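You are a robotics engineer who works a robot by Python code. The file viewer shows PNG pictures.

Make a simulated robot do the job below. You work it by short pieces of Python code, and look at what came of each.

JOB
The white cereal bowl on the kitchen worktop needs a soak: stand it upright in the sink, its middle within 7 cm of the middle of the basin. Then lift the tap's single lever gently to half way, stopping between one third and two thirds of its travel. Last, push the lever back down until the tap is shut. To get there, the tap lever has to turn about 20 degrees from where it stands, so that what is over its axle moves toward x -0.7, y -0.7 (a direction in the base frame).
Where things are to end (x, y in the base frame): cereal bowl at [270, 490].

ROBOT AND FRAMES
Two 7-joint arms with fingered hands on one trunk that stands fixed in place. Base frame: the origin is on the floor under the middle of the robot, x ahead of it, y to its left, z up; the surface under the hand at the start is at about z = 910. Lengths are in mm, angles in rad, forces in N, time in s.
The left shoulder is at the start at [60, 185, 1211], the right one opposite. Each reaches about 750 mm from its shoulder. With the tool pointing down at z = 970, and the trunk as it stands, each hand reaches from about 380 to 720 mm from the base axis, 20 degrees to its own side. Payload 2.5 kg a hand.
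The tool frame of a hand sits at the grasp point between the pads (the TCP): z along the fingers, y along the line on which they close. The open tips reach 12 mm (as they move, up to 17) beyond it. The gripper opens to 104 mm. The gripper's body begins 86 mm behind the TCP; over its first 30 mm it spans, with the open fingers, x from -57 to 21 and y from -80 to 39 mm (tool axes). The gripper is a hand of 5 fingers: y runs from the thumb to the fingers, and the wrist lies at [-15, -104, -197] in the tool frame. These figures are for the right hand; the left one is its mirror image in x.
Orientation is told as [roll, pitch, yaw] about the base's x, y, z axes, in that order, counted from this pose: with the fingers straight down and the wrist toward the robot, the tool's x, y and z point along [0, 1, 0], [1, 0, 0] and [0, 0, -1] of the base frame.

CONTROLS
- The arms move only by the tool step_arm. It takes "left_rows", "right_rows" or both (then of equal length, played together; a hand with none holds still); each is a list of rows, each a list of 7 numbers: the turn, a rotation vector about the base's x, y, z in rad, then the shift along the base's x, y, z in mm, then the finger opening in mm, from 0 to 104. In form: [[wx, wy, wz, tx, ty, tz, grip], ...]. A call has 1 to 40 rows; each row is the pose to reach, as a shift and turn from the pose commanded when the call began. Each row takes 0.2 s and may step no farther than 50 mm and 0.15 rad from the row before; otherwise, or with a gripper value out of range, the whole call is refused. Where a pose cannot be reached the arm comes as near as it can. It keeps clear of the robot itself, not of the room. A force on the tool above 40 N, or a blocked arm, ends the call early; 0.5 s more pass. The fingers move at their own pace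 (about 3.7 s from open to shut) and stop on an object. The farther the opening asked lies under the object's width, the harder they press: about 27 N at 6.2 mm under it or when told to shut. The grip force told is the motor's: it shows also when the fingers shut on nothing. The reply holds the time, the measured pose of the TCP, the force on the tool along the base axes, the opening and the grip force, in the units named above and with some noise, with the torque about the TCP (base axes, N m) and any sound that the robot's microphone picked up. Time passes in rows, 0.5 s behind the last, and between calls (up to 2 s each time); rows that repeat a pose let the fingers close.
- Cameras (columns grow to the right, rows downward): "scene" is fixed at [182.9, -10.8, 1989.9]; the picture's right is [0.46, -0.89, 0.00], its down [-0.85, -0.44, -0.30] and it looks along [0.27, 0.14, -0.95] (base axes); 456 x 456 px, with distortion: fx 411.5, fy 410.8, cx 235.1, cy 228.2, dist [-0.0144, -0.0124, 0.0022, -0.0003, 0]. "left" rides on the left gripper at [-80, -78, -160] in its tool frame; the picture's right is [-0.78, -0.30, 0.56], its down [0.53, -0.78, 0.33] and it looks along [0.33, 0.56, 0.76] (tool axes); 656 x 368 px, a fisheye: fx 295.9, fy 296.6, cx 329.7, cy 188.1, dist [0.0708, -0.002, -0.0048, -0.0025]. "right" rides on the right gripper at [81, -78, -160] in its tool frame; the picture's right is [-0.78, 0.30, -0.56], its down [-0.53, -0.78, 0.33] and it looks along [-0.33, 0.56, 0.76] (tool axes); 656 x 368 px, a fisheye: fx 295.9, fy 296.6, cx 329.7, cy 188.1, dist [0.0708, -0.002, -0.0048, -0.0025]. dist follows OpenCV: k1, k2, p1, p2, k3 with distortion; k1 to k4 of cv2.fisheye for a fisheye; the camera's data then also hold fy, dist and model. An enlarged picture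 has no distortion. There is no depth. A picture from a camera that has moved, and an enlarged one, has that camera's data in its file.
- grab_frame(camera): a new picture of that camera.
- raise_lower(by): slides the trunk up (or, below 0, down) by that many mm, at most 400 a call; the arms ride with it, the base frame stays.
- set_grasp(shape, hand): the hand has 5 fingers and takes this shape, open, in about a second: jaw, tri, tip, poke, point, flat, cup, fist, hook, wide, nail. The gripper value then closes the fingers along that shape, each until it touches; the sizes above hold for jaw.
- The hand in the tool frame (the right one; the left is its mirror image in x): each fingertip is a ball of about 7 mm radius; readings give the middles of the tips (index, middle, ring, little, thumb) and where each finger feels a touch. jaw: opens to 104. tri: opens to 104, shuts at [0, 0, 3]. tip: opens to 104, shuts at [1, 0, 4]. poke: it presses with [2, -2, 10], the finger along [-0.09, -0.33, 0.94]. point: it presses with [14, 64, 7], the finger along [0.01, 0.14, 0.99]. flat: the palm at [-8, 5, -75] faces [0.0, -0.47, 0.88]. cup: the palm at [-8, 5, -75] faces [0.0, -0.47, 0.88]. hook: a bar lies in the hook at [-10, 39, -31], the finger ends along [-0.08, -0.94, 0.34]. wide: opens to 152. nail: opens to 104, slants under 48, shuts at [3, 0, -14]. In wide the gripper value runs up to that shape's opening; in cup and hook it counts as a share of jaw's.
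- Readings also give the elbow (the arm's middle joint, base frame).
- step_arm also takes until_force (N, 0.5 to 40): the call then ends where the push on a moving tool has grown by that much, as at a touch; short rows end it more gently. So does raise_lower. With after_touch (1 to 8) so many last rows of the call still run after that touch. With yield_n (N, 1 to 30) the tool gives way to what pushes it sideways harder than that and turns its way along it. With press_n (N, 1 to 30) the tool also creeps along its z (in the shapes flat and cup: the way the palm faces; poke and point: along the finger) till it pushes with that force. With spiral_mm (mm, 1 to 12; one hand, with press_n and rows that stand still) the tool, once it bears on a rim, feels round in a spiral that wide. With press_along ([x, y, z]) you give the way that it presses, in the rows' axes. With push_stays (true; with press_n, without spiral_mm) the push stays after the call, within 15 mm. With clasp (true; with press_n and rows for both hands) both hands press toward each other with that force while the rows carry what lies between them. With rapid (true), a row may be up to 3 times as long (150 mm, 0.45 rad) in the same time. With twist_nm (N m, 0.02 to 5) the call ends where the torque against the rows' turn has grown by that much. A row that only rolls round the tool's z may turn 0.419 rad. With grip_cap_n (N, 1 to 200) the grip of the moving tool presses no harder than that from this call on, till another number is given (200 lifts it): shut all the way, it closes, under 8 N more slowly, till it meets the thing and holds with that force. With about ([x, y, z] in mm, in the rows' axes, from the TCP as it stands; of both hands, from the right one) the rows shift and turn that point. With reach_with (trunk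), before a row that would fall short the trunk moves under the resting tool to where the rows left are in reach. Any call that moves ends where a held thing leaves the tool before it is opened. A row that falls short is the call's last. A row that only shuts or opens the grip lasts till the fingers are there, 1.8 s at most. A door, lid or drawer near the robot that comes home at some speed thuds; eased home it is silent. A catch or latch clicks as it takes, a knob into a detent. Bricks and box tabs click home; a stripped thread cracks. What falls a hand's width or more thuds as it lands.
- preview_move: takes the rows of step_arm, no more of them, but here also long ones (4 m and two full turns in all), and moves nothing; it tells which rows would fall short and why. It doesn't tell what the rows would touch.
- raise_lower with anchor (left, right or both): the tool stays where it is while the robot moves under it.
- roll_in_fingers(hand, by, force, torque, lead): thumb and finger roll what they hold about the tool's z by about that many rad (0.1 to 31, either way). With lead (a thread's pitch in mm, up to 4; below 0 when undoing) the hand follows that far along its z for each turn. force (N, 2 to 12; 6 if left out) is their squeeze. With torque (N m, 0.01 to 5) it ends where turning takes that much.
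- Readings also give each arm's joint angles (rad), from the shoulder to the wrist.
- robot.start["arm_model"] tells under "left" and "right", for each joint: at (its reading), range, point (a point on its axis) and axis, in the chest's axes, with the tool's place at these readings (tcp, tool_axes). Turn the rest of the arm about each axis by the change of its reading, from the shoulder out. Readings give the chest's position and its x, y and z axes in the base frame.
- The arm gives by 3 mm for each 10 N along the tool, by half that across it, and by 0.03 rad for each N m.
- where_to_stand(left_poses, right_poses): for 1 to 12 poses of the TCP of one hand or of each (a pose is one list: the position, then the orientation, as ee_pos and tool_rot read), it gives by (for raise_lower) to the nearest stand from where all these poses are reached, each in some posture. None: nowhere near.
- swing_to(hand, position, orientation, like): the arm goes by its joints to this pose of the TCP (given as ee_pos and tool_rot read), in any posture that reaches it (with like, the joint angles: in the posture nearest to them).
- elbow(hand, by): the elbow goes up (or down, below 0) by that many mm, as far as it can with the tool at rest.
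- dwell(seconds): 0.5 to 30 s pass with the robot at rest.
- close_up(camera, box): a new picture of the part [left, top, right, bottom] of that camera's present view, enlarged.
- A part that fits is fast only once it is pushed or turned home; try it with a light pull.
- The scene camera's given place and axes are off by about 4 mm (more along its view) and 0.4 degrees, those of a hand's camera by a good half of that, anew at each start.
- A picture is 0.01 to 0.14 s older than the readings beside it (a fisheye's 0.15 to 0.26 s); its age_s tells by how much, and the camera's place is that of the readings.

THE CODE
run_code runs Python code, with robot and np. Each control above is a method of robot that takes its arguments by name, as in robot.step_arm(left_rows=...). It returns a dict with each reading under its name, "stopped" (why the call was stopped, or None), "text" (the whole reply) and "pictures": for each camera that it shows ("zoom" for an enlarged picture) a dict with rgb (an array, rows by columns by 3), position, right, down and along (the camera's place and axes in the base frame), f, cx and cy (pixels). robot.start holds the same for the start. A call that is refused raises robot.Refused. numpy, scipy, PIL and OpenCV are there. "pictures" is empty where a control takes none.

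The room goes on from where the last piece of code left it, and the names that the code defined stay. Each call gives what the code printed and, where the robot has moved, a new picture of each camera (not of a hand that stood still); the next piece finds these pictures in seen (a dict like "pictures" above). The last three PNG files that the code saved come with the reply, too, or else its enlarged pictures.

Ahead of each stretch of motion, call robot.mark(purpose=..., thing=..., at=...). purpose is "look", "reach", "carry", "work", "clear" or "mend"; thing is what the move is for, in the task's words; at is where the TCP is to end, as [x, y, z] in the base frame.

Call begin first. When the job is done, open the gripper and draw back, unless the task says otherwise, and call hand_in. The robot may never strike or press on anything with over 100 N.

Request:
begin()

```text
The code runs in /workdir/runs/start0.
time_s: 0.0
left_ee_pos: [326.2, 416.4, 1208.1]
left_tool_rot: [-0.002, -0.001, 0.002]
left_contact_force: [0.1, 0.5, 0.0]
left_ft_torque: [-0.01, -0.01, -0.02]
left_grip_width: 103.9
left_gripper_force: 0.0
left_shape: jaw
left_fingertips: [[-5.3, 57.3, 3.0], [11.0, 58.5, 4.0], [28.8, 60.4, 0.2], [42.3, 56.3, -19.6], [0.1, -59.4, 2.4]]
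left_joint angles: [1.1, 1.841, -0.435, 1.841, 1.812, -1.538, 0.152]
left_elbow: [9.1, 447.5, 1256.5]
right_ee_pos: [381.0, 22.2, 1183.9]
right_tool_rot: [0.0, 0.002, 0.0]
right_contact_force: [0.0, 0.0, -0.8]
right_ft_torque: [0.01, 0.0, -0.02]
right_grip_width: 103.6
right_gripper_force: 0.1
right_shape: jaw
right_fingertips: [[6.1, 57.9, 2.0], [-10.3, 59.1, 4.5], [-27.2, 59.3, 0.3], [-43.3, 56.5, -18.6], [0.3, -59.1, 1.8]]
right_joint angles: [2.129, 0.312, -1.456, 1.927, -1.62, 1.681, -1.534]
right_elbow: [281.5, -251.6, 1353.6]
trunk travel left (down, up): [-766.0, 84.0]
chest position: [2.5, 2.9, 1210.8]
chest axes: [[1.0, 0.0, -0.0025], [0.0, 1.0, -0.002], [0.0025, 0.002, 1.0]]
at 0 s; pictures: scene, right, left
```

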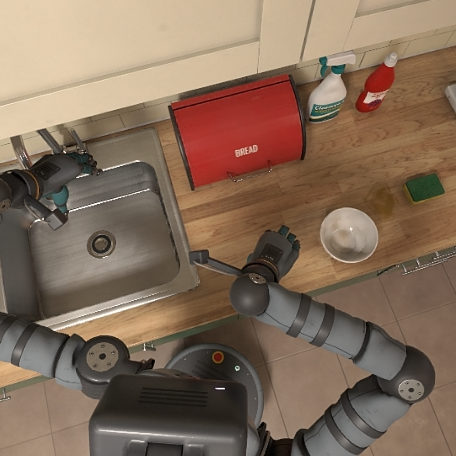

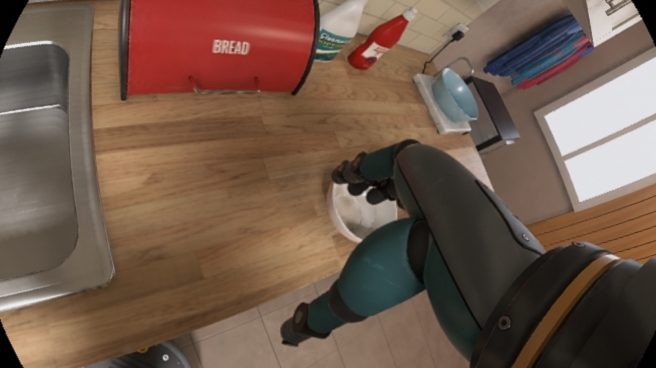

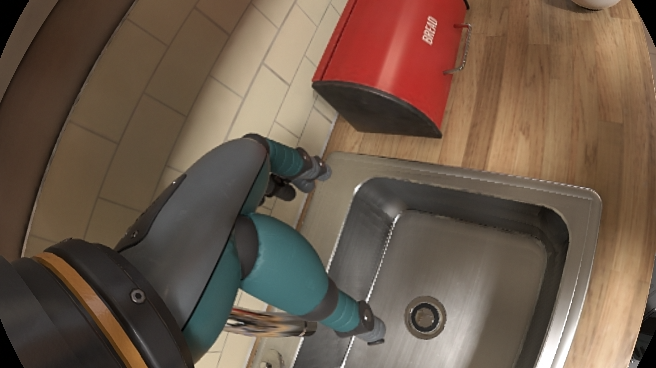

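```python
from PIL import Image
import cv2, json
S=robot.start
print({k:v for k,v in S.items() if k not in('pictures','text')})
for c,p in S['pictures'].items():
    print(c,{k:v for k,v in p.items() if k!='rgb'})
def save(p,n,s=1):
    im=Image.fromarray(np.asarray(p['rgb']).astype(np.uint8))
    if s!=1: im=im.resize((int(im.width*s),int(im.height*s)),Image.LANCZOS)
    im.save(n)
z1=robot.close_up(camera='scene',box=[0,110,130,240])['pictures']['zoom']
z2=robot.close_up(camera='scene',box=[300,170,420,290])['pictures']['zoom']
z3=robot.close_up(camera='scene',box=[0,110,230,340])['pictures']['zoom']
for z in (z1,z2,z3): print({k:v for k,v in z.items() if k!='rgb'},np.shape(z['rgb']))
save(z1,'z1.png');save(z2,'z2.png');save(z3,'z3.png')
```

```text
{'stopped': None, 'time_s': 0.0, 'left_ee_pos': [326.2, 416.4, 1208.1], 'left_tool_rot': [-0.002, -0.001, 0.002], 'left_contact_force': [0.1, 0.5, 0.0], 'left_ft_torque': [-0.01, -0.01, -0.02], 'left_grip_width': 103.9, 'left_gripper_force': 0.0, 'left_shape': 'jaw', 'left_fingertips': [[-5.3, 57.3, 3.0], [11.0, 58.5, 4.0], [28.8, 60.4, 0.2], [42.3, 56.3, -19.6], [0.1, -59.4, 2.4]], 'left_joint angles': [1.1, 1.841, -0.435, 1.841, 1.812, -1.538, 0.152], 'left_elbow': [9.1, 447.5, 1256.5], 'right_ee_pos': [381.0, 22.2, 1183.9], 'right_tool_rot': [0.0, 0.002, 0.0], 'right_contact_force': [0.0, 0.0, -0.8], 'right_ft_torque': [0.01, 0.0, -0.02], 'right_grip_width': 103.6, 'right_gripper_force': 0.1, 'right_shape': 'jaw', 'right_fingertips': [[6.1, 57.9, 2.0], [-10.3, 59.1, 4.5], [-27.2, 59.3, 0.3], [-43.3, 56.5, -18.6], [0.3, -59.1, 1.8]], 'right_joint angles': [2.129, 0.312, -1.456, 1.927, -1.62, 1.681, -1.534], 'right_elbow': [281.5, -251.6, 1353.6], 'trunk travel left (down, up)': [-766.0, 84.0], 'chest position': [2.5, 2.9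, 1210.8], 'chest axes': [[1.0, 0.0, -0.0025], [0.0, 1.0, -0.002], [0.0025, 0.002, 1.0]], 'arm_model': {'left': {'at': [1.10026, 1.84045, -0.43494, 1.84097, 1.81148, -1.53694, 0.15115], 'range': [[-1.15192, 2.96706], [-0.40143, 2.56563], [-2.56563, 2.56563], [0.03491, 2.51327], [-2.86234, 2.86234], [-2.00713, 2.00713], [-3.00197, 3.00197]], 'point': [[57.0, 122.3, 0.4], [57.0, 182.5, 0.5], [37.7, 260.6, 10.4], [8.2, 444.9, 46.0], [73.6, 451.8, 98.3], [213.5, 425.8, 197.3], [246.8, 425.9, 153.6]], 'axis': [[0.0, -1.0, -0.002], [0.4512, -0.0018, 0.8924], [0.2378, -0.9636, -0.1222], [0.5901, 0.2432, -0.7699], [-0.807, 0.1502, -0.5711], [-0.1181, -0.9886, -0.0932], [-0.6056, -0.0027, 0.7958]], 'slides': [False, False, False, False, False, False, False], 'tcp': [318.9, 411.4, 0.5], 'tool_axes': [[-0.0018, 1.0, 0.002], [1.0, 0.0018, 0.0047], [0.0047, 0.002, -1.0]]}, 'right': {'at': [2.1293, 0.31276, -1.4556, 1.92702, -1.61967, 1.68162, -1.53397], 'range': [[-1.15192, 2.96706], [-0.40143, 2.56563], [-2.56563, 2.56563], [0.03491, 2.51327], [-2.86234, 2.86234], [-2.00713, 2.00713], [-3.00197, 3.00197]], 'point': [[57.0, -127.3, -0.2], [57.0, -187.5, -0.3], [122.2, -212.5, 40.7], [278.5, -252.0, 141.5], [287.1, -170.1, 158.4], [270.5, 2.1, 170.4], [303.8, 2.2, 126.6]], 'axis': [[0.0, -1.0, -0.002], [0.532, 0.0017, -0.8467], [0.8056, -0.3088, 0.5055], [-0.5584, -0.1111, 0.8221], [-0.0957, 0.993, 0.0692], [-0.7957, -0.0345, -0.6047], [0.605, 0.0025, -0.7962]], 'slides': [False, False, False, False, False, False, False], 'tcp': [375.8, 17.7, -26.4], 'tool_axes': [[0.0003, 1.0, 0.0034], [1.0, -0.0003, 0.004], [0.004, 0.0034, -1.0]]}}}
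scene {'position': array([ 182.9,  -10.8, 1989.9]), 'right': array([ 0.4621, -0.8868,  0.    ]), 'down': array([-0.8452, -0.4404, -0.3029]), 'along': array([ 0.2687,  0.14  , -0.953 ]), 'f': 411.5, 'cx': 235.1, 'cy': 228.2, 'fy': 410.8, 'dist': array([-0.0144, -0.0124,  0.0022, -0.0003,  0.    ]), 'model': 'radial', 'age_s': 0.086}
right {'position': array([ 304. ,  105.1, 1343. ]), 'right': array([ 0.2969, -0.7757,  0.5568]), 'down': array([-0.7777, -0.5348, -0.3303]), 'along': array([ 0.5541, -0.3349, -0.7621]), 'f': 295.9, 'cx': 329.7, 'cy': 188.1, 'fy': 296.6, 'dist': array([ 0.0708, -0.002 , -0.0048, -0.0025]), 'model': 'fisheye', 'age_s': 0.176}
left {'position': array([ 247.1,  334.8, 1367.9]), 'right': array([-0.2942, -0.7782, -0.5549]), 'down': array([-0.7777,  0.5324, -0.3343]), 'along': array([ 0.5557,  0.3331, -0.7618]), 'f': 295.9, 'cx': 329.7, 'cy': 188.1, 'fy': 296.6, 'dist': array([ 0.0708, -0.002 , -0.0048, -0.0025]), 'model': 'fisheye', 'age_s': 0.236}
{'position': array([ 182.9,  -10.8, 1989.9]), 'right': array([ 0.4621, -0.8868,  0.    ]), 'down': array([-0.8452, -0.4404, -0.3029]), 'along': array([ 0.2687,  0.14  , -0.953 ]), 'f': 1420.5, 'cx': 818.9, 'cy': 414.5, 'age_s': 0.086} (456, 456, 3)
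{'position': array([ 182.9,  -10.8, 1989.9]), 'right': array([ 0.4621, -0.8868,  0.    ]), 'down': array([-0.8452, -0.4404, -0.3029]), 'along': array([ 0.2687,  0.14  , -0.953 ]), 'f': 1551.5, 'cx': -244.8, 'cy': 222.0, 'age_s': 0.086} (456, 456, 3)
{'position': array([ 182.9,  -10.8, 1989.9]), 'right': array([ 0.4621, -0.8868,  0.    ]), 'down': array([-0.8452, -0.4404, -0.3029]), 'along': array([ 0.2687,  0.14  , -0.953 ]), 'f': 808.3, 'cx': 465.9, 'cy': 235.3, 'age_s': 0.086} (456, 456, 3)
at 0 s; pictures: z1.png, z2.png, z3.png
```

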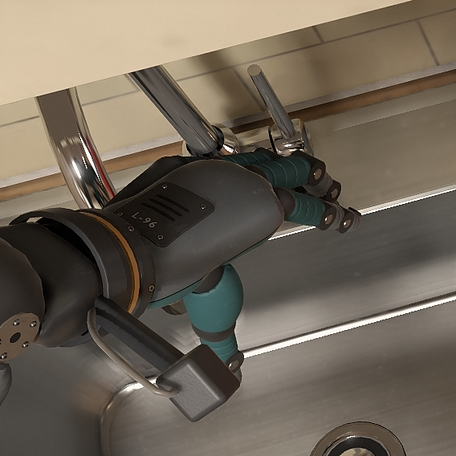

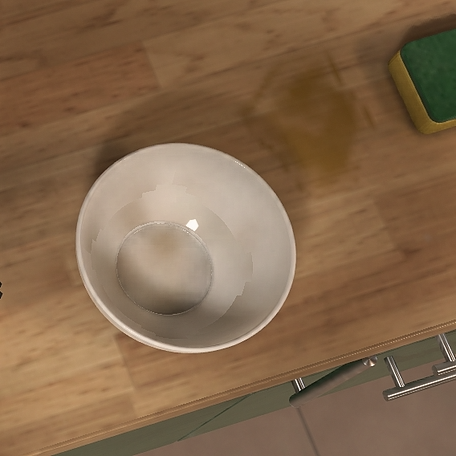

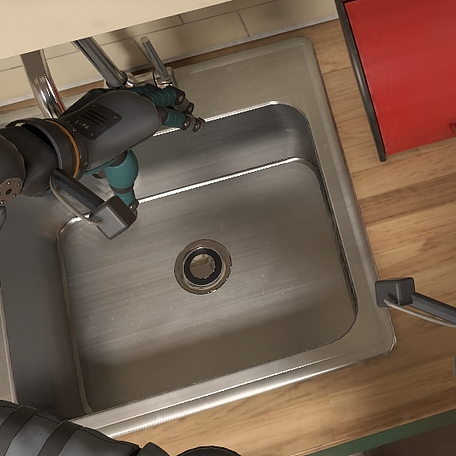

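```python
from scipy.spatial.transform import Rotation as Rot
from scipy.optimize import least_squares
np.set_printoptions(precision=3,suppress=True,linewidth=160)
def K(p): return np.array([[p['f'],0,p['cx']],[0,p.get('fy',p['f']),p['cy']],[0,0,1.]])
def Rc(p): return np.array([p['right'],p['down'],p['along']],float).T
def ray(p,uv):
    uv=np.array(uv,float).reshape(-1,1,2)
    m=p.get('model')
    if m=='fisheye': n=cv2.fisheye.undistortPoints(uv,K(p),np.array(p['dist'],float))
    elif m: n=cv2.undistortPoints(uv,K(p),np.array(p['dist'],float))
    else: n=cv2.undistortPoints(uv,K(p),None)
    n=n.reshape(-1,2); d=np.c_[n,np.ones(len(n))]@Rc(p).T
    return (d/np.linalg.norm(d,axis=1)[:,None]).squeeze()
def onz(p,uv,z):
    d=np.atleast_2d(ray(p,uv)); o=np.array(p['position'],float)
    return (o+d*((z-o[2])/d[:,2])[:,None]).squeeze()
def proj(p,X):
    X=np.atleast_2d(np.array(X,float)); C=(X-np.array(p['position']))@Rc(p)
    m=p.get('model')
    if m=='fisheye': return cv2.fisheye.projectPoints(C.reshape(-1,1,3),np.zeros(3),np.zeros(3),K(p),np.array(p['dist'],float))[0].squeeze()
    return cv2.projectPoints(C.reshape(-1,1,3),np.zeros(3),np.zeros(3),K(p),np.array(p['dist'],float) if m else None)[0].squeeze()
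def tri(obs):
    A=np.zeros((3,3));b=np.zeros(3);L=[]
    for p,uv in obs:
        d=ray(p,uv);o=np.array(p['position'],float);M=np.eye(3)-np.outer(d,d);A+=M;b+=M@o;L.append((M,o))
    X=np.linalg.solve(A,b);return X,[float(np.linalg.norm(M@(X-o))) for M,o in L]
P0=S['pictures']
print('drain',tri([(z3,[203,266]),(P0['left'],[425,317])]))
print('sink corners',onz(z3,[[305,38],[395,352],[300,102],[358,335],[85,415]],912))
print('counter edge',onz(P0['scene'],[[10,387],[230,316],[440,250]],910))
zr=robot.close_up(camera='right',box=[305,150,425,260])['pictures']['zoom']
zl=robot.close_up(camera='left',box=[200,268,360,368])['pictures']['zoom']
zl2=robot.close_up(camera='scene',box=[30,110,106,186])['pictures']['zoom']
save(zr,'z1.png');save(zl,'z2.png');save(zl2,'z3.png',2)
```

```text
drain (array([288.622, 488.583, 819.856]), [1.03109149174049, 1.031091491740505])
sink corners [[652.557 509.135 912.   ]
 [297.683 155.959 912.   ]
 [556.793 460.252 912.   ]
 [294.746 211.295 912.   ]
 [ 38.212 475.132 912.   ]]
counter edge [[-133.83   450.583  910.   ]
 [ 270.41    49.598  910.   ]
 [ 690.308 -375.082  910.   ]]
at 0 s; pictures: z1.png, z2.png, z3.png
```

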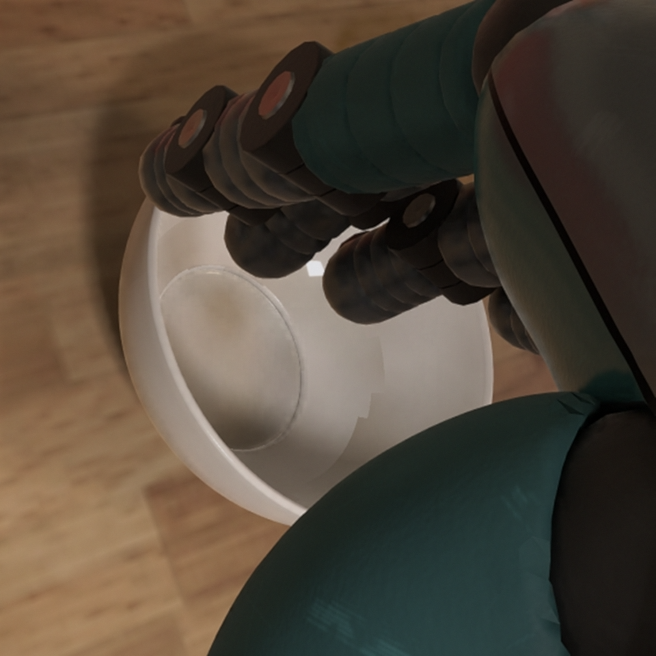

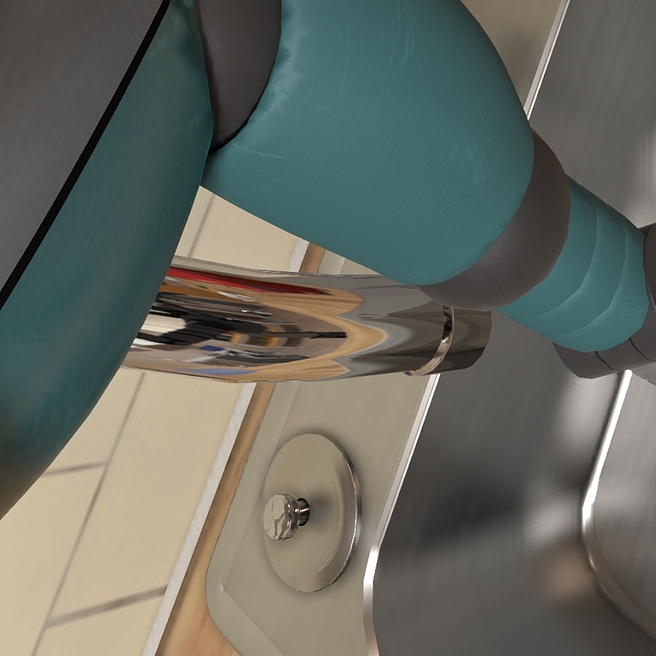

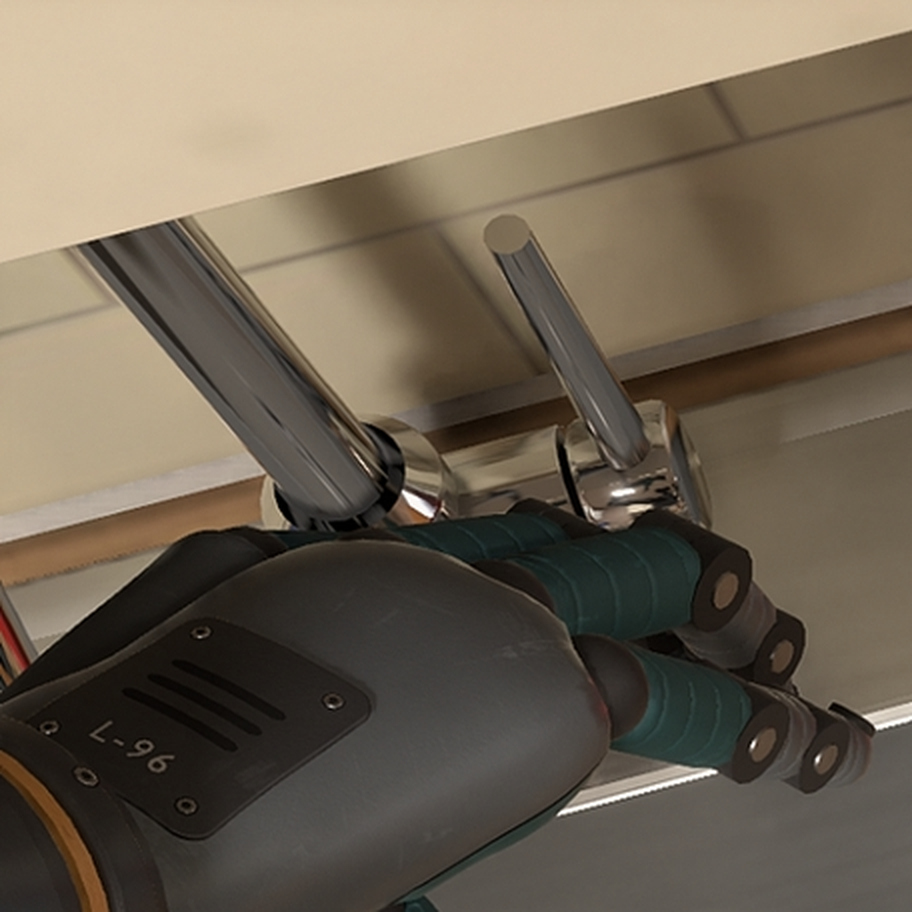

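```python
save(z2,'z2.png',2)
rim_s=[[76,243],[97,179],[135,152],[178,143],[225,153],[270,186],[296,258],[280,308],[245,340],[195,352],[140,338],[95,298]]
rim_r=[[149,240],[149,300],[166,370],[200,430],[250,482],[300,511],[493,380],[489,320]]
def fitc(obs,x0):
    def res(x):
        r=[]
        for p,uvs in obs:
            P=onz(p,uvs,x[2]); r+=list(np.linalg.norm(P[:,:2]-x[:2],axis=1)-x[3])
        return r
    s=least_squares(res,x0); return s.x,np.round(s.fun,1)
print(fitc([(z2,rim_s),(zr,rim_r)],[570,-130,980,75]))
fl_s=[[117,266],[130,235],[165,222],[200,238],[213,270],[198,303],[166,315],[131,300]]
fl_r=[[163,293],[200,268],[245,277],[285,320],[303,380],[290,432],[255,451]]
print(fitc([(z2,fl_s),(zr,fl_r)],[570,-130,920,35]))
print('spout',onz(zl,[490,340],1100),onz(zl,[490,340],1150),onz(zl,[490,340],1050))
for z in (950,970,990): print('hub',onz(zl2,[628/2,470/2],z))
for z in (1030,1060,1090): print('top',onz(zl2,[508/2,235/2],z))
zs=robot.close_up(camera='left',box=[300,130,620,368])['pictures']['zoom'];save(zs,'z1.png')
zs2=robot.close_up(camera='right',box=[0,0,200,330])['pictures']['zoom'];save(zs2,'z3.png')
```

```text
(array([ 587.316, -129.312,  983.045,   73.854]), array([ 0.6,  0.3, -0.6, -0.2, -0.1,  0.4,  0.3,  0. ,  0.3,  0.4,  0.2,  0.3, -0.9,  0.1,  1.1,  0.5, -0.6, -1.9, -0.5,  0.2]))
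(array([ 586.444, -129.807,  926.53 ,   34.134]), array([ 0.1,  0.3,  1.2,  1.3, -0.1, -1.4, -0.4,  0.4, -0.6, -0.6, -0.6, -1.1, -0. ,  1.4,  0.3]))
spout [ 298.893  523.517 1100.   ] [ 289.227  488.295 1150.   ] [ 308.56   558.738 1050.   ]
hub [485.73  635.588 950.   ]
hub [479.906 623.156 970.   ]
hub [474.082 610.724 990.   ]
top [ 499.248  642.949 1030.   ]
top [ 489.361  622.517 1060.   ]
top [ 479.474  602.085 1090.   ]
at 0 s; pictures: z2.png, z1.png, z3.png
```

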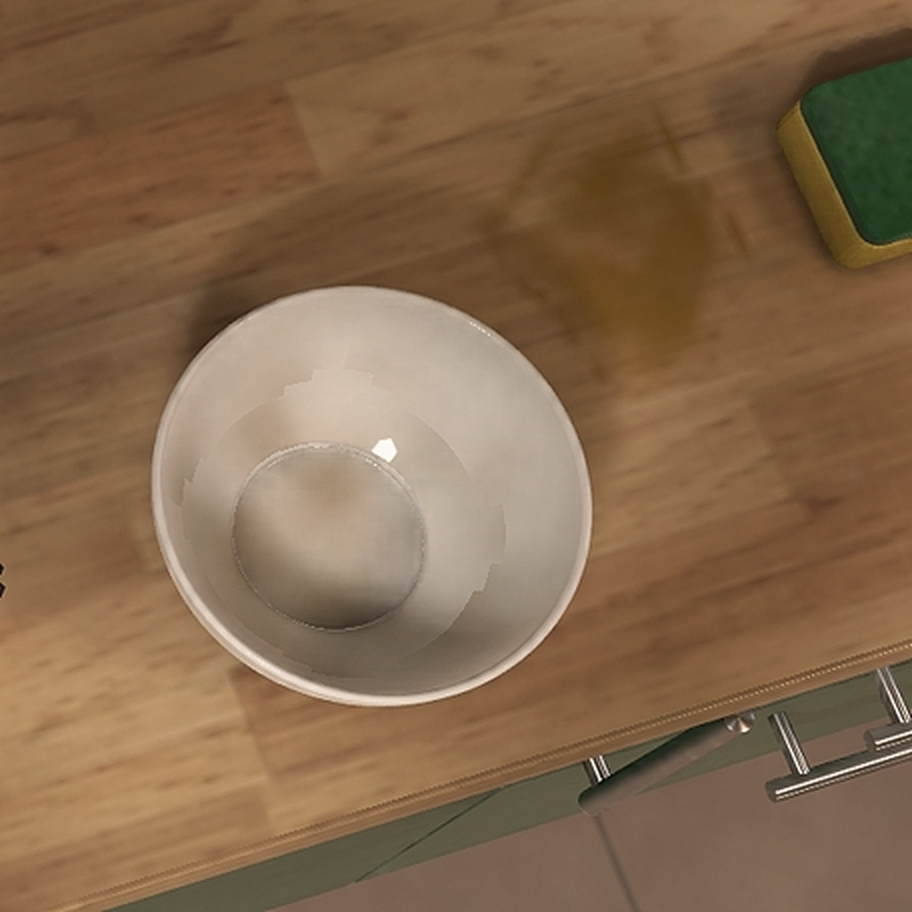

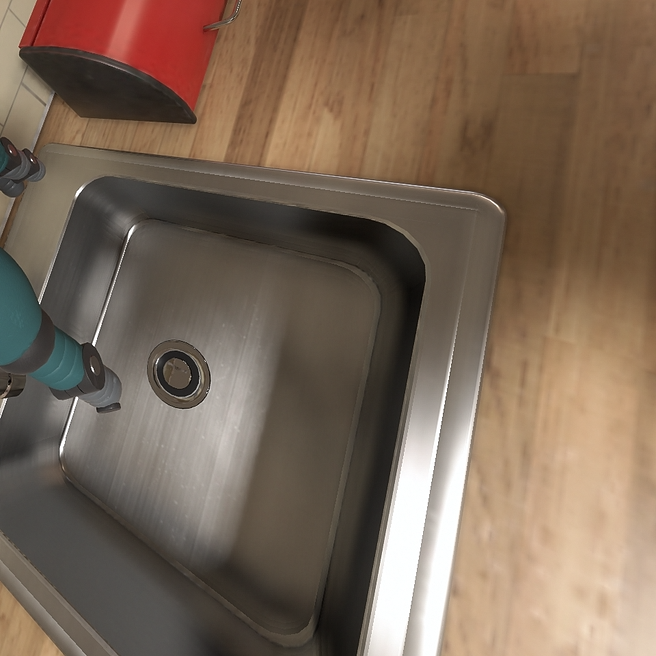

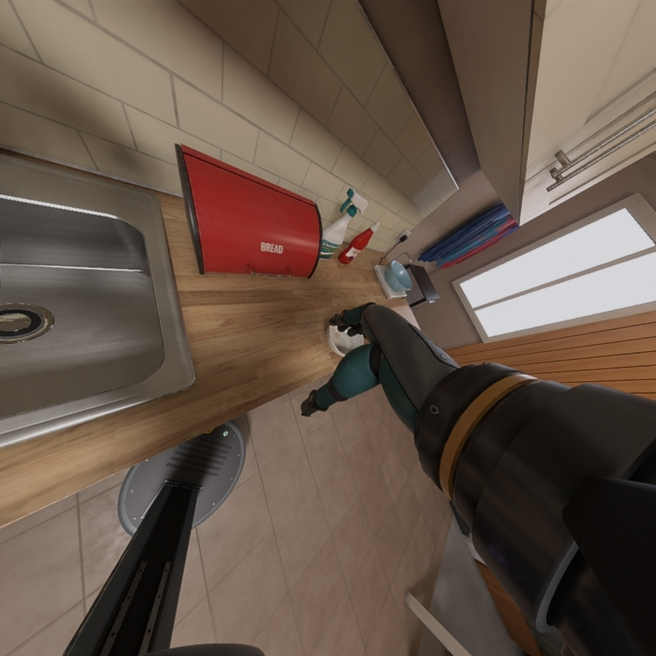

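```python
print('drain',tri([(z3,[203,266]),(zs,[179,374]),(zs2,[14,323])]))
print('drain',tri([(z3,[203,266]),(zs2,[14,323])]),tri([(zs,[179,374]),(zs2,[14,323])]))
N=np.array([1,1,0])/2**.5;T=np.array([1,-1,0])/2**.5;Z=np.array([0,0,1.])
def ntz(X): X=np.array(X);return np.stack([X@N,X@T,X@Z],-1)
def B(n,t,z): return n*N+t*T+z*Z
print('floor corner back right',tri([(z3,[300,158]),(zs,[133,225]),(zs2,[142,271])]))
print('rim corner back right',tri([(z3,[275,102]),(zs,[78,192]),(zs2,[113,218])]))
print(ntz(onz(z3,[[305,38],[395,352],[275,102],[310,125],[357,310],[335,343],[85,415]],912)))
# cupboard lower front edge: line along T
def line_T(obs):
    A=[];b=[]
    for p,uv in obs:
        d=ntz(ray(p,uv));o=ntz(p['position']);nn=np.array([d[2],-d[0]]);nn/=np.linalg.norm(nn);A.append(nn);b.append(nn@o[[0,2]])
    return np.linalg.lstsq(np.array(A),np.array(b),rcond=None)[0]
print('cupboard edge n,z',line_T([(z3,[0,58]),(z3,[230,1]),(zs2,[521,222]),(zs2,[545,20])]))
print('floor back line',line_T([(z3,[200,183]),(z3,[290,160]),(zs,[112,280]),(zs,[66,440]),(zs2,[20,265]),(zs2,[130,269])]))
print('rim back line',line_T([(z3,[210,120]),(z3,[270,103]),(zs,[65,225]),(zs,[45,285]),(zs2,[10,200]),(zs2,[100,216])]))
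R0=np.array([[0,1,0],[1,0,0],[0,0,-1.]]).T
def Rtool(rpy): return Rot.from_euler('xyz',rpy).as_matrix()@R0
def rpy_of(R): return Rot.from_matrix(R@R0.T).as_euler('xyz')
AM=S['arm_model']
def fk(h,q,chest=np.array([2.5,2.9,1210.8])):
    m=AM[h];R=np.eye(3);t=np.zeros(3);pts=[]
    for i in range(7):
        p=np.array(m['point'][i]);a=np.array(m['axis'][i]);a=a/np.linalg.norm(a)
        pts.append(R@p+t)
        Ri=Rot.from_rotvec(a*(q[i]-m['at'][i])).as_matrix();t=R@(p-Ri@p)+t;R=R@Ri
    CA=np.array(S['chest axes']).T
    return CA@(R@np.array(m['tcp'])+t)+chest,CA@R@np.array(m['tool_axes']).T,np.array(pts)@CA.T+chest
for h in('left','right'): print(fk(h,S[h+'_joint angles']))
a=robot.close_up(camera='right',box=[0,0,140,140])['pictures']['zoom'];save(a,'z1.png')
save(P0['scene'],'z2.png',2)
```

```text
drain (array([293.841, 514.593, 739.618]), [7.660428156270997, 4.694960816461443, 3.1418047771594275])
drain (array([295.845, 537.976, 701.338]), [2.575492830922348, 2.5754928309223613]) (array([293.445, 509.633, 741.033]), [0.7897768488425753, 0.789776848842581])
floor corner back right (array([521.999, 468.872, 756.478]), [5.93744901705701, 3.290209606611849, 4.366293132658576])
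rim corner back right (array([538.74 , 486.193, 911.48 ]), [6.3837656563628915, 4.835444797678859, 5.22095928010833])
[[ 821.44   101.415  912.   ]
 [ 320.773  100.214  912.   ]
 [ 730.246   33.052  912.   ]
 [ 678.534   73.236  912.   ]
 [ 391.382   66.696  912.   ]
 [ 356.622   26.72   912.   ]
 [ 362.989 -308.949  912.   ]]
cupboard edge n,z [ 523.235 1449.46 ]
floor back line [716.485 732.213]
rim back line [747.637 881.042]
(array([ 321.071,  414.316, 1209.542]), array([[-0.003,  1.   ,  0.001],
       [ 1.   ,  0.003, -0.001],
       [-0.001,  0.001, -1.   ]]), array([[  59.501,  125.201, 1210.813],
       [  59.501,  185.401, 1210.793],
       [  40.19 ,  263.509, 1220.609],
       [  10.699,  447.857, 1255.967],
       [  76.243,  454.88 , 1308.07 ],
       [ 216.435,  429.119, 1406.72 ],
       [ 249.562,  429.139, 1362.889]]))
(array([ 378.19 ,   20.808, 1183.184]), array([[-0.   ,  1.   ,  0.001],
       [ 1.   ,  0.001,  0.001],
       [ 0.001,  0.001, -1.   ]]), array([[  59.499, -124.4  , 1210.712],
       [  59.499, -184.601, 1210.732],
       [ 124.83 , -209.46 , 1251.61 ],
       [ 281.442, -248.616, 1352.06 ],
       [ 290.056, -166.667, 1368.713],
       [ 273.418,    5.558, 1380.294],
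       [ 306.603,    5.588, 1336.407]]))
at 0 s; pictures: z1.png, z2.png
```

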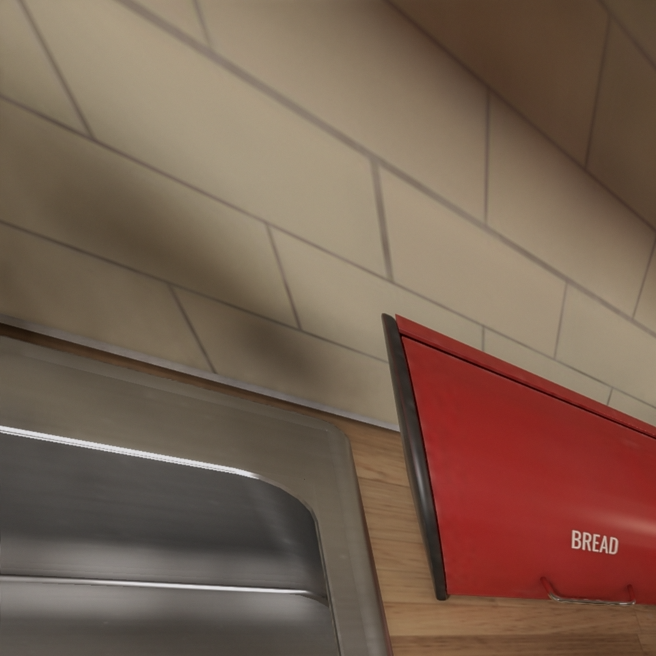

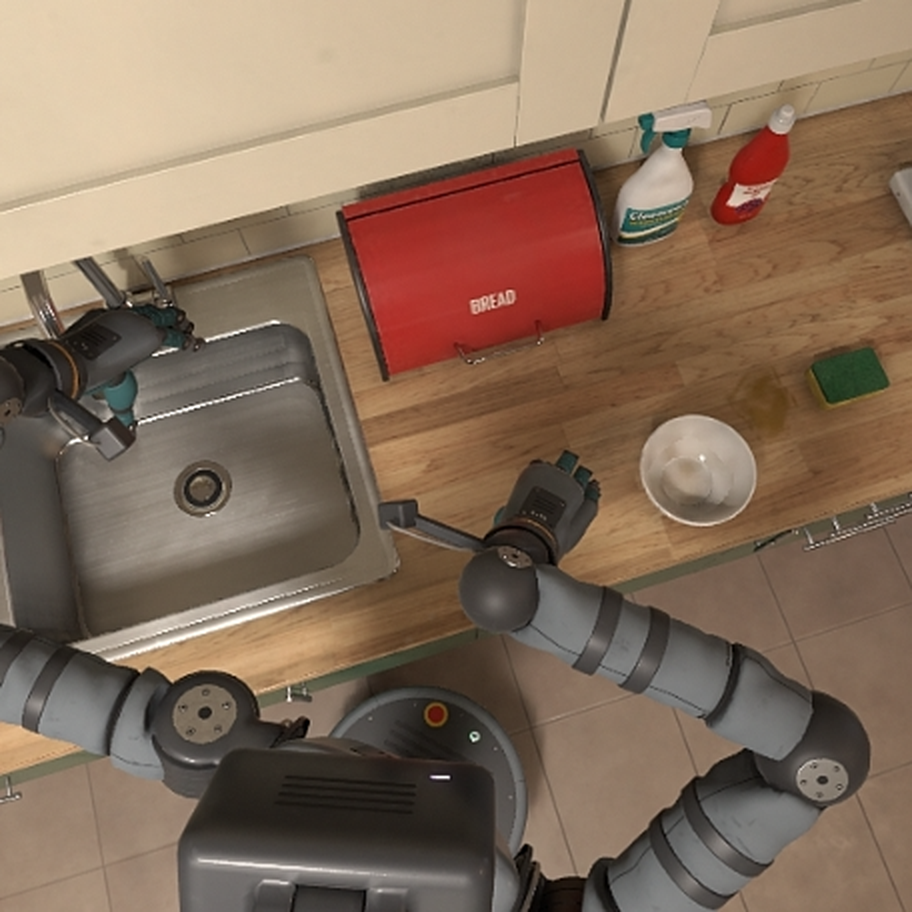

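```python
C=np.array([587,-129.5])
sil=[[146,199],[130,235],[121,270],[119,305],[126,350],[142,392],[165,432],[195,468],[230,497],[262,515],[288,525]]
for z in range(910,990,8):
    P=onz(zr,sil,z);print(z,np.round(np.linalg.norm(P[:,:2]-C,axis=1),0))
a=robot.close_up(camera='left',box=[560,0,630,40])['pictures']['zoom'];save(a,'z1.png')
def pose_near(c,zg,yaw,tilt,rg=66,xoff=0):
    R=Rtool([0,-tilt,yaw]);d=np.array([np.cos(yaw),np.sin(yaw),0])
    return np.array([c[0],c[1],zg])-rg*d+xoff*R[:,0],R
def row(p0,Ra,p,R,g): return list(Rot.from_matrix(R@Ra.T).as_rotvec())+list(np.array(p)-p0)+[g]
pL=np.array(S['left_ee_pos']);RL=Rtool(S['left_tool_rot']);pR=np.array(S['right_ee_pos']);RR=Rtool(S['right_tool_rot'])
for yaw in(-0.8,-0.5,-0.2):
  for tilt in(0,.2,.35):
    pg,Rg=pose_near(C,960,yaw,tilt);pp,Rp=pose_near([270,490],785,yaw,tilt)
    r=robot.where_to_stand(left_poses=[list(pg)+list(rpy_of(Rg)),list(pp)+list(rpy_of(Rp))])
    print(yaw,tilt,r['text'])
```

```text
910 [66. 55. 46. 39. 33. 29. 31. 38. 48. 57. 65.]
918 [64. 55. 48. 43. 38. 36. 37. 42. 49. 57. 64.]
926 [63. 55. 51. 47. 44. 42. 42. 46. 51. 57. 63.]
934 [62. 57. 54. 52. 49. 48. 48. 50. 54. 58. 63.]
942 [63. 59. 58. 57. 55. 54. 54. 55. 57. 60. 63.]
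950 [64. 62. 62. 62. 61. 61. 60. 61. 61. 63. 65.]
958 [66. 66. 67. 67. 67. 67. 66. 66. 66. 66. 67.]
966 [69. 70. 72. 73. 73. 73. 72. 72. 71. 70. 70.]
974 [72. 75. 77. 79. 80. 79. 79. 77. 76. 74. 73.]
982 [76. 79. 82. 84. 86. 86. 85. 83. 81. 79. 77.]
-0.8 0 by: -200.0
-0.8 0.2 by: -200.0
-0.8 0.35 by: -200.0
-0.5 0 by: -200.0
-0.5 0.2 by: -300.0
-0.5 0.35 by: -300.0
-0.2 0 by: 0.0
-0.2 0.2 by: 0.0
-0.2 0.35 by: 0.0
at 0 s; pictures: scene, z1.png
```

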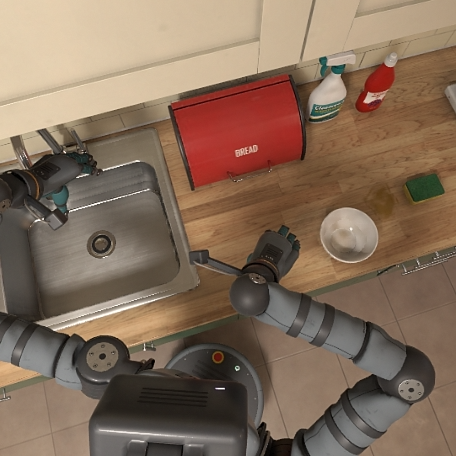

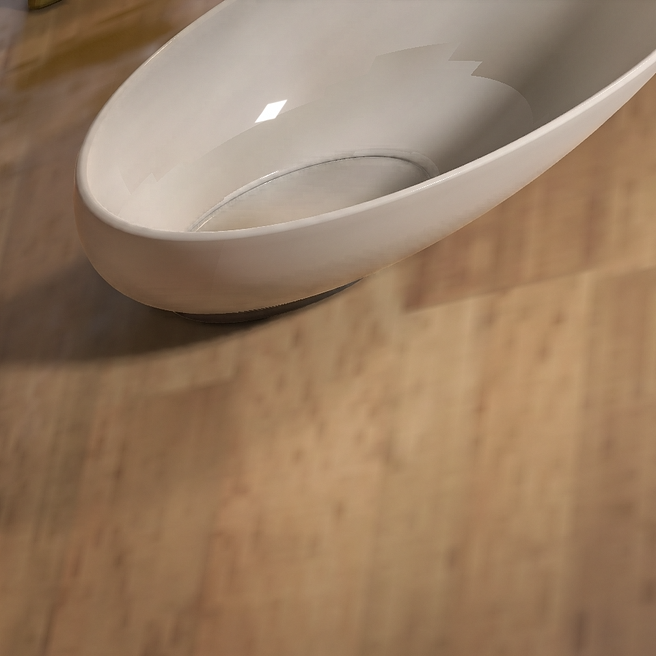

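```python
zb=a
rim_l=[[76,180],[90,128],[130,78],[200,17],[95,213],[150,235],[220,238],[330,218],[450,177],[560,122],[640,64]]
print(fitc([(z2,rim_s),(zr,rim_r),(zb,rim_l)],[570,-130,980,75]))
print(fitc([(zr,rim_r),(zb,rim_l)],[570,-130,980,75]))
def ik(h,p,R,q0,chest=np.array([2.5,2.9,1210.8]),w=2.):
    rg=np.array(AM[h]['range'])
    def res(q):
        a,Ra,_=fk(h,q,chest);return np.r_[a-p,300*Rot.from_matrix(Ra@R.T).as_rotvec(),w*(q-q0)]
    s=least_squares(res,np.clip(q0,rg[:,0]+.051,rg[:,1]-.051),bounds=(rg[:,0]+.05,rg[:,1]-.05));return s.x,np.linalg.norm(s.fun[:6])
from scipy.spatial.transform import Slerp
def follow(h,q,poses,chest=np.array([2.5,2.9,1210.8])):
    q=np.array(q);p0,Ra,_=fk(h,q,chest)
    for p,R in poses:
        sl=Slerp([0,1],Rot.from_matrix([Ra,R]));e=0
        for s in np.linspace(0,1,9)[1:]:
            q,ee=ik(h,p0+(p-p0)*s,sl(s).as_matrix(),q,chest);e=max(e,ee)
        pts=fk(h,q,chest)[2];print(' p',np.round(p),'err %.1f'%e,'q',np.round(q,2),'elb',np.round(ntz(pts[3])),'wr',np.round(ntz(pts[5])))
        p0,Ra=p,R
    return q
pg,Rg=pose_near(C,962,-0.5,0.3)
for yaw in(-0.3,0,0.3,0.8,1.57):
    pp,Rp=pose_near([270,490],790,yaw,0.3)
    print(yaw);follow('left',S['left_joint angles'],[(pg+80*Z,Rg),(pg,Rg),(pg+70*Z,Rg),(np.r_[pp[:2],1000],Rp),(pp,Rp)])
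pp,Rp=pose_near([270,490],790,0,0.3)
pR2=np.array([360,-330,1184.])
poses=[(pL,RL),(pg+80*Z,Rg),(pg,Rg),(pg+70*Z,Rg),(np.r_[pp[:2],1000],Rp),(pp,Rp),(pp-30*Z,Rp)]
r=robot.preview_move(left_rows=[row(pL,RL,p,R,60) for p,R in poses],right_rows=[row(pR,RR,pR2,RR,104)]*len(poses))
print(r)
```

```text
(array([ 588.116, -127.595,  985.5  ,   73.937]), array([-0.1, -1.7, -3.1, -2.7, -2.1, -0.7,  0.8,  1.5,  2.3,  2.4,  1.7,  0.8, -0.8,  0.8,  2.4,  2.3,  1.5,  0.3, -1.5, -1.6,  2.3,  2.3,  1.6,  2. ,  1.7,
        1. ,  0.6, -1. , -2.5, -4. , -6.4]))
(array([ 586.646, -122.426,  989.445,   73.33 ]), array([-2.9, -0.6,  1.8,  2.5,  2.6,  2.1,  0.7, -0.1,  0.6,  0.2, -0.7, -0.2,  0.5,  0.5,  0.8, -0.1, -1. , -2.2, -4.4]))
-0.3
 p [ 529.  -98. 1042.] err 0.0 q [ 1.2   0.19 -1.15  1.63  0.54 -1.22  0.79] elb [ 376.   66. 1120.] wr [ 275.  287. 1200.]
 p [529. -98. 962.] err 0.0 q [ 1.04  0.21 -1.23  1.57  0.38 -1.06  0.84] elb [ 365.   51. 1081.] wr [ 275.  287. 1120.]
 p [ 529.  -98. 1032.] err 0.0 q [ 1.18  0.19 -1.16  1.62  0.52 -1.21  0.8 ] elb [ 375.   64. 1115.] wr [ 275.  287. 1190.]
 p [ 207.  510. 1000.] err 12.8 q [ 0.52  2.24 -1.66  1.63  0.55  0.97  0.88] elb [ 277. -302. 1341.] wr [ 446. -361. 1158.]
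 p [207. 510. 790.] err 0.0 q [ 0.59  1.5  -2.22  1.12  1.12  1.14  0.4 ] elb [ 369. -272. 1175.] wr [ 446. -361.  948.]
0
 p [ 529.  -98. 1042.] err 0.0 q [ 1.2   0.19 -1.15  1.63  0.54 -1.22  0.79] elb [ 376.   66. 1120.] wr [ 275.  287. 1200.]
 p [529. -98. 962.] err 0.0 q [ 1.04  0.21 -1.23  1.57  0.38 -1.06  0.84] elb [ 365.   51. 1081.] wr [ 275.  287. 1120.]
 p [ 529.  -98. 1032.] err 0.0 q [ 1.18  0.19 -1.16  1.62  0.52 -1.21  0.8 ] elb [ 375.   64. 1115.] wr [ 275.  287. 1190.]
 p [ 204.  490. 1000.] err 33.4 q [ 0.86  2.43 -1.76  1.97  0.43  0.52  1.05] elb [ 204. -328. 1333.] wr [ 390. -325. 1158.]
 p [204. 490. 790.] err 0.1 q [ 0.94  1.62 -2.52  1.48  1.45  0.96  0.14] elb [ 357. -288. 1199.] wr [ 390. -325.  948.]
0.3
 p [ 529.  -98. 1042.] err 0.0 q [ 1.2   0.19 -1.15  1.63  0.54 -1.22  0.79] elb [ 376.   66. 1120.] wr [ 275.  287. 1200.]
 p [529. -98. 962.] err 0.0 q [ 1.04  0.21 -1.23  1.57  0.38 -1.06  0.84] elb [ 365.   51. 1081.] wr [ 275.  287. 1120.]
 p [ 529.  -98. 1032.] err 0.0 q [ 1.18  0.19 -1.16  1.62  0.52 -1.21  0.8 ] elb [ 375.   64. 1115.] wr [ 275.  287. 1190.]
 p [ 207.  470. 1000.] err 57.4 q [ 0.77  2.52 -1.76  2.27  1.47  0.3   0.2 ] elb [ 192. -316. 1357.] wr [ 346. -274. 1158.]
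 p [207. 470. 790.] err 0.0 q [ 0.94  1.64 -2.49  1.76  1.92  0.96 -0.18] elb [ 353. -291. 1203.] wr [ 346. -273.  948.]
0.8
 p [ 529.  -98. 1042.] err 0.0 q [ 1.2   0.19 -1.15  1.63  0.54 -1.22  0.79] elb [ 376.   66. 1120.] wr [ 275.  287. 1200.]
 p [529. -98. 962.] err 0.0 q [ 1.04  0.21 -1.23  1.57  0.38 -1.06  0.84] elb [ 365.   51. 1081.] wr [ 275.  287. 1120.]
 p [ 529.  -98. 1032.] err 0.0 q [ 1.18  0.19 -1.16  1.62  0.52 -1.21  0.8 ] elb [ 375.   64. 1115.] wr [ 275.  287. 1190.]
 p [ 224.  443. 1000.] err 84.5 q [ 0.8   2.38 -1.61  2.46 -0.01 -0.65  2.1 ] elb [ 223. -324. 1336.] wr [ 348. -196. 1153.]
 p [224. 443. 790.] err 31.1 q [ 0.8   1.49 -2.23  2.04 -0.48 -1.32  2.69] elb [ 376. -265. 1175.] wr [ 313. -167.  948.]
1.57
 p [ 529.  -98. 1042.] err 0.0 q [ 1.2   0.19 -1.15  1.63  0.54 -1.22  0.79] elb [ 376.   66. 1120.] wr [ 275.  287. 1200.]
 p [529. -98. 962.] err 0.0 q [ 1.04  0.21 -1.23  1.57  0.38 -1.06  0.84] elb [ 365.   51. 1081.] wr [ 275.  287. 1120.]
 p [ 529.  -98. 1032.] err 0.0 q [ 1.18  0.19 -1.16  1.62  0.52 -1.21  0.8 ] elb [ 375.   64. 1115.] wr [ 275.  287. 1190.]
 p [ 270.  424. 1000.] err 36.5 q [ 2.16  1.44 -2.52  2.32  0.79 -1.96  2.41] elb [ 395. -243. 1223.] wr [ 393.   -1. 1141.]
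 p [270. 424. 790.] err 19.1 q [ 1.24  1.04 -2.34  1.9   0.61 -1.63  2.95] elb [ 429. -152. 1150.] wr [368.  -8. 948.]
{'stopped': None, 'text': 'left hand would fall short: row 5, 6, 7 (row 5: joint 4 at its end (1 is at the shoulder); short by 418.0 mm and 0.314 rad; another posture of the arm reaches the last pose; with reach_with the robot looks for a place from which the rows are in reach)\nleft fingertips at the last pose, as now bent (base frame): [[258.0, 483.0, 775.0], [259.0, 500.0, 775.0], [259.0, 517.0, 779.0], [250.0, 532.0, 796.0], [146.0, 489.0, 742.0]]\nright fingertips at the last pose, as now bent (base frame): [[417.0, -325.0, 1180.0], [418.0, -342.0, 1179.0], [418.0, -359.0, 1183.0], [416.0, -374.0, 1202.0], [300.0, -331.0, 1181.0]]', 'left hand would fall short': 'row 5, 6, 7 (row 5: joint 4 at its end (1 is at the shoulder); short by 418.0 mm and 0.314 rad; another posture of the arm reaches the last pose; with reach_with the robot looks for a place from which the rows are in reach)', 'left fingertips at the last pose, as now bent (base frame)': [[258.0, 483.0, 775.0], [259.0, 500.0, 775.0], [259.0, 517.0, 779.0], [250.0, 532.0, 796.0], [146.0, 489.0, 742.0]], 'right fingertips at the last pose, as now bent (base frame)': [[417.0, -325.0, 1180.0], [418.0, -342.0, 1179.0], [418.0, -359.0, 1183.0], [416.0, -374.0, 1202.0], [300.0, -331.0, 1181.0]], 'pictures': {}}
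at 0 s; pictures: scene
```

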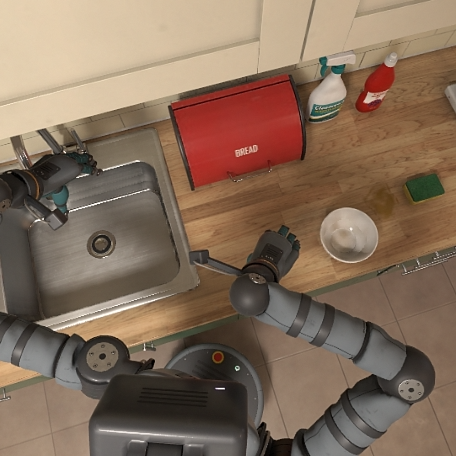

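```python
from scipy.interpolate import PchipInterpolator, CubicSpline
cmd={'left':(pL,RL,104.),'right':(pR,RR,104.)}
def plan(h,wps,vmax=40,wmax=.11,n=None,start=None):
    p0,Ra,g0=start or cmd[h]
    W=np.array([[0,0,0,0,0,0,g0]]+[row(p0,Ra,p,R,g) for p,R,g in wps],float)
    d=np.diff(W,axis=0);L=np.maximum(np.maximum(np.linalg.norm(d[:,3:6],axis=1)/vmax,np.linalg.norm(d[:,:3],axis=1)/wmax),1e-3)
    s=np.r_[0,np.cumsum(L)];f=PchipInterpolator(s,W,axis=0)
    n=n or int(np.ceil(s[-1]))+3
    k=min(3,(n+1)//2);v=np.minimum(np.minimum(np.arange(1,n+1),np.arange(n,0,-1)),k+.5).astype(float)
    return f(np.cumsum(v)/v.sum()*s[-1]).clip([-9]*3+[-9999]*3+[0],[9]*3+[9999]*3+[104]).tolist()
def show(r,h='left'):
    print('stopped',r['stopped'],'t',r.get('time_s'))
    for k,v in r.items():
        if k.startswith(h) or not(k.startswith('left') or k.startswith('right') or k in('text','pictures','stopped','time_s','chest axes')): print(' ',k,v)
C=np.array([587,-128.5]);TILT=.3
pg,Rg=pose_near(C,963,-0.6,TILT,66,-5)
def bowlpose(n,t,zg,yaw,tilt=TILT): return pose_near(B(n,t,0),zg,yaw,tilt,66,-5)
print('bread box',ntz(onz(P0['scene'],[[192.5,189],[304,160]],910)),ntz(tri([(P0['scene'],[234,180]),(P0['right'],[197,92])])[0]))
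def Rtap(yaw,tilt,roll): return Rot.from_rotvec(Z*(yaw-np.pi/4)).as_matrix()@Rot.from_rotvec(N*roll).as_matrix()@Rtool([0,-tilt,np.pi/4])
Rt=Rtap(np.pi/4,0.1,0.7);print(ntz(Rt.T))
seq=[(B(465,150,1135),Rtool([0,-.12,-.3])),(pg-Rg[:,2]*65,Rg),(pg,Rg),(pg+45*Z,Rg),bowlpose(425,280,1015,-.7),bowlpose(465,110,1015,-.7),bowlpose(515,-20,1010,-.6),bowlpose(537,-135,960,-.45),bowlpose(537,-135,790,-.45),bowlpose(537,-135,765,-.45),bowlpose(537,-135,900,-.45),
 (B(570,-50,980),Rtool([0,-.2,0.1])),(B(680,30,1060),Rtap(.6,.1,.4)),(B(783,-60,1085),Rt),(B(783,-100,1040),Rt)]
for k in (3,6,9,10,12,13,15):
    r=robot.preview_move(left_rows=[row(pL,RL,pL,RL,50)]+[row(pL,RL,p,R,50) for p,R in seq[:k]],right_rows=[row(pR,RR,[350,-280,1195],RR,104)]*(k+1))
    print(k,r['text'].split('\n')[0])
follow('left',S['left_joint angles'],seq)
```

```text
bread box [[597.264 159.811 910.   ]
 [588.195 494.257 910.   ]] [572.185 277.67  944.413]
[[-0.    -0.765  0.644]
 [ 0.995  0.064  0.076]
 [ 0.1   -0.641 -0.761]]
3 every row is in reach
6 every row is in reach
9 every row is in reach
10 every row is in reach
12 every row is in reach
13 every row is in reach
15 every row is in reach
 p [ 435.  223. 1135.] err 0.0 q [ 1.12  1.16 -0.57  2.11  1.32 -1.5   0.5 ] elb [ 425. -181. 1174.] wr [ 419.   30. 1318.]
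 p [ 514.  -85. 1025.] err 0.0 q [ 1.08  0.26 -1.08  1.72  0.57 -1.18  0.65] elb [ 380.   42. 1095.] wr [ 289.  265. 1183.]
 p [530. -95. 963.] err 0.0 q [ 0.99  0.22 -1.14  1.56  0.47 -1.    0.63] elb [ 364.   43. 1071.] wr [ 293.  284. 1121.]
 p [ 530.  -95. 1008.] err 0.0 q [ 1.08  0.22 -1.1   1.6   0.55 -1.1   0.62] elb [ 371.   52. 1092.] wr [ 293.  284. 1166.]
 p [ 445.  141. 1015.] err 0.0 q [ 0.84  1.2  -0.89  2.15  1.19 -0.76  0.21] elb [ 412. -198. 1146.] wr [ 416.   56. 1173.]
 p [ 353.  290. 1015.] err 0.0 q [ 1.02  1.9  -1.31  2.15  2.38 -0.49 -1.01] elb [ 318. -314. 1252.] wr [ 456. -114. 1173.]
 p [ 293.  411. 1010.] err 0.0 q [ 1.26  2.11 -1.6   1.85  2.66 -0.83 -1.44] elb [ 262. -342. 1247.] wr [ 483. -242. 1168.]
 p [223. 499. 960.] err 0.0 q [ 1.43  2.18 -1.9   1.52  2.77 -0.99 -1.72] elb [ 240. -351. 1224.] wr [ 473. -350. 1118.]
 p [223. 499. 790.] err 0.0 q [ 2.47  2.33 -2.52  1.03  2.19 -1.16 -1.83] elb [ 249. -303. 1063.] wr [ 473. -350.  948.]
 p [223. 499. 765.] err 0.0 q [ 2.62  2.37 -2.52  0.89  2.07 -1.23 -1.88] elb [ 256. -283. 1041.] wr [ 473. -350.  923.]
 p [223. 499. 900.] err 0.0 q [ 2.2   2.35 -2.12  1.41  2.11 -1.23 -1.48] elb [ 221. -331. 1098.] wr [ 473. -350. 1058.]
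 p [368. 438. 980.] err 0.0 q [ 2.07  2.04 -2.1   2.04  1.17 -0.76  0.22] elb [ 285. -328. 1151.] wr [ 470. -151. 1153.]
 p [ 502.  460. 1060.] err 0.0 q [ 2.04  1.08 -2.14  1.53  0.96 -1.34  0.98] elb [ 429. -160. 1266.] wr [ 548.   65. 1237.]
 p [ 511.  596. 1085.] err 0.0 q [ 1.85  0.81 -2.18  0.71  1.03 -1.22  0.56] elb [ 440.  -82. 1255.] wr [ 659.   48. 1237.]
 p [ 483.  624. 1040.] err 0.0 q [ 1.81  0.94 -2.21  0.83  0.97 -1.14  0.66] elb [ 441. -116. 1240.] wr [ 659.    8. 1192.]
at 0 s; pictures: scene
```

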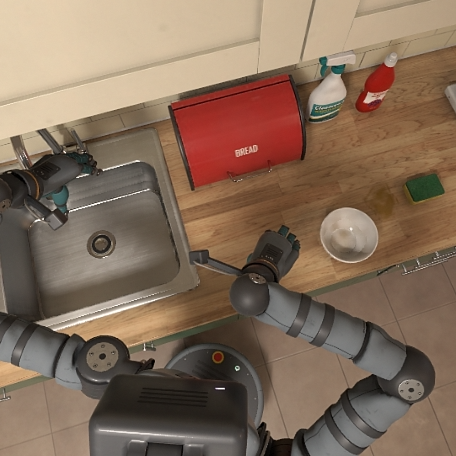

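```python
pre=pg-Rg[:,2]*58
wl=[(B(465,150,1135),Rtool([0,-.12,-.3]),80),(pre,Rg,52)]
pR2=np.array([350,-280,1195.])
rl=plan('left',wl,vmax=36);rr=plan('right',[(pR2,RR,104)],vmax=46)
rr=rr+[rr[-1]]*(len(rl)-len(rr))
print(len(rl),robot.preview_move(left_rows=rl,right_rows=rr)['text'])
robot.mark(purpose='reach',thing='white cereal bowl',at=pre.tolist())
r=robot.step_arm(left_rows=rl,right_rows=rr);show(r);print(r['right_ee_pos'])
cmd['left']=(pre,Rg,52.);cmd['right']=(pR2,RR,104.)
P1=r['pictures']
t1=robot.close_up(camera='scene',box=[30,110,106,186])['pictures']['zoom'];save(t1,'z1.png',2)
t2=robot.close_up(camera='scene',box=[0,110,230,340])['pictures']['zoom'];save(t2,'z2.png',2)
```

```text
19 every row is in reach
left fingertips at the last pose, as now bent (base frame): [[556.0, -124.0, 1034.0], [567.0, -110.0, 1033.0], [576.0, -96.0, 1037.0], [578.0, -79.0, 1055.0], [467.0, -56.0, 1000.0]]
right fingertips at the last pose, as now bent (base frame): [[407.0, -275.0, 1191.0], [408.0, -292.0, 1190.0], [408.0, -309.0, 1194.0], [406.0, -324.0, 1213.0], [290.0, -281.0, 1192.0]]
stopped None t 5.0
  left_ee_pos [511.2, -88.0, 1017.8]
  left_tool_rot [-0.003, -0.299, -0.6]
  left_contact_force [0.5, -0.2, 0.1]
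  left_ft_torque [-0.05, -0.01, 0.0]
  left_grip_width 51.6
  left_gripper_force 0.1
  left_shape jaw
  left_fingertips [[-5.1, 32.2, 3.8], [11.1, 32.3, 2.9], [27.0, 33.2, 0.2], [43.0, 36.1, -10.9], [-0.5, -34.0, 3.3]]
  left_joint angles [1.033, 0.25, -1.042, 1.738, 0.529, -1.201, 0.628]
  left_elbow [293.5, 234.0, 1083.5]
  left joints allow a turn about the tool's z of [1.745, -1.396]
  trunk travel left (down, up) [-766.0, 84.0]
  chest position [3.6, -2.1, 1210.2]
[349.8, -281.4, 1194.3]
at 5 s; pictures: scene, right, left, z1.png, z2.png
```

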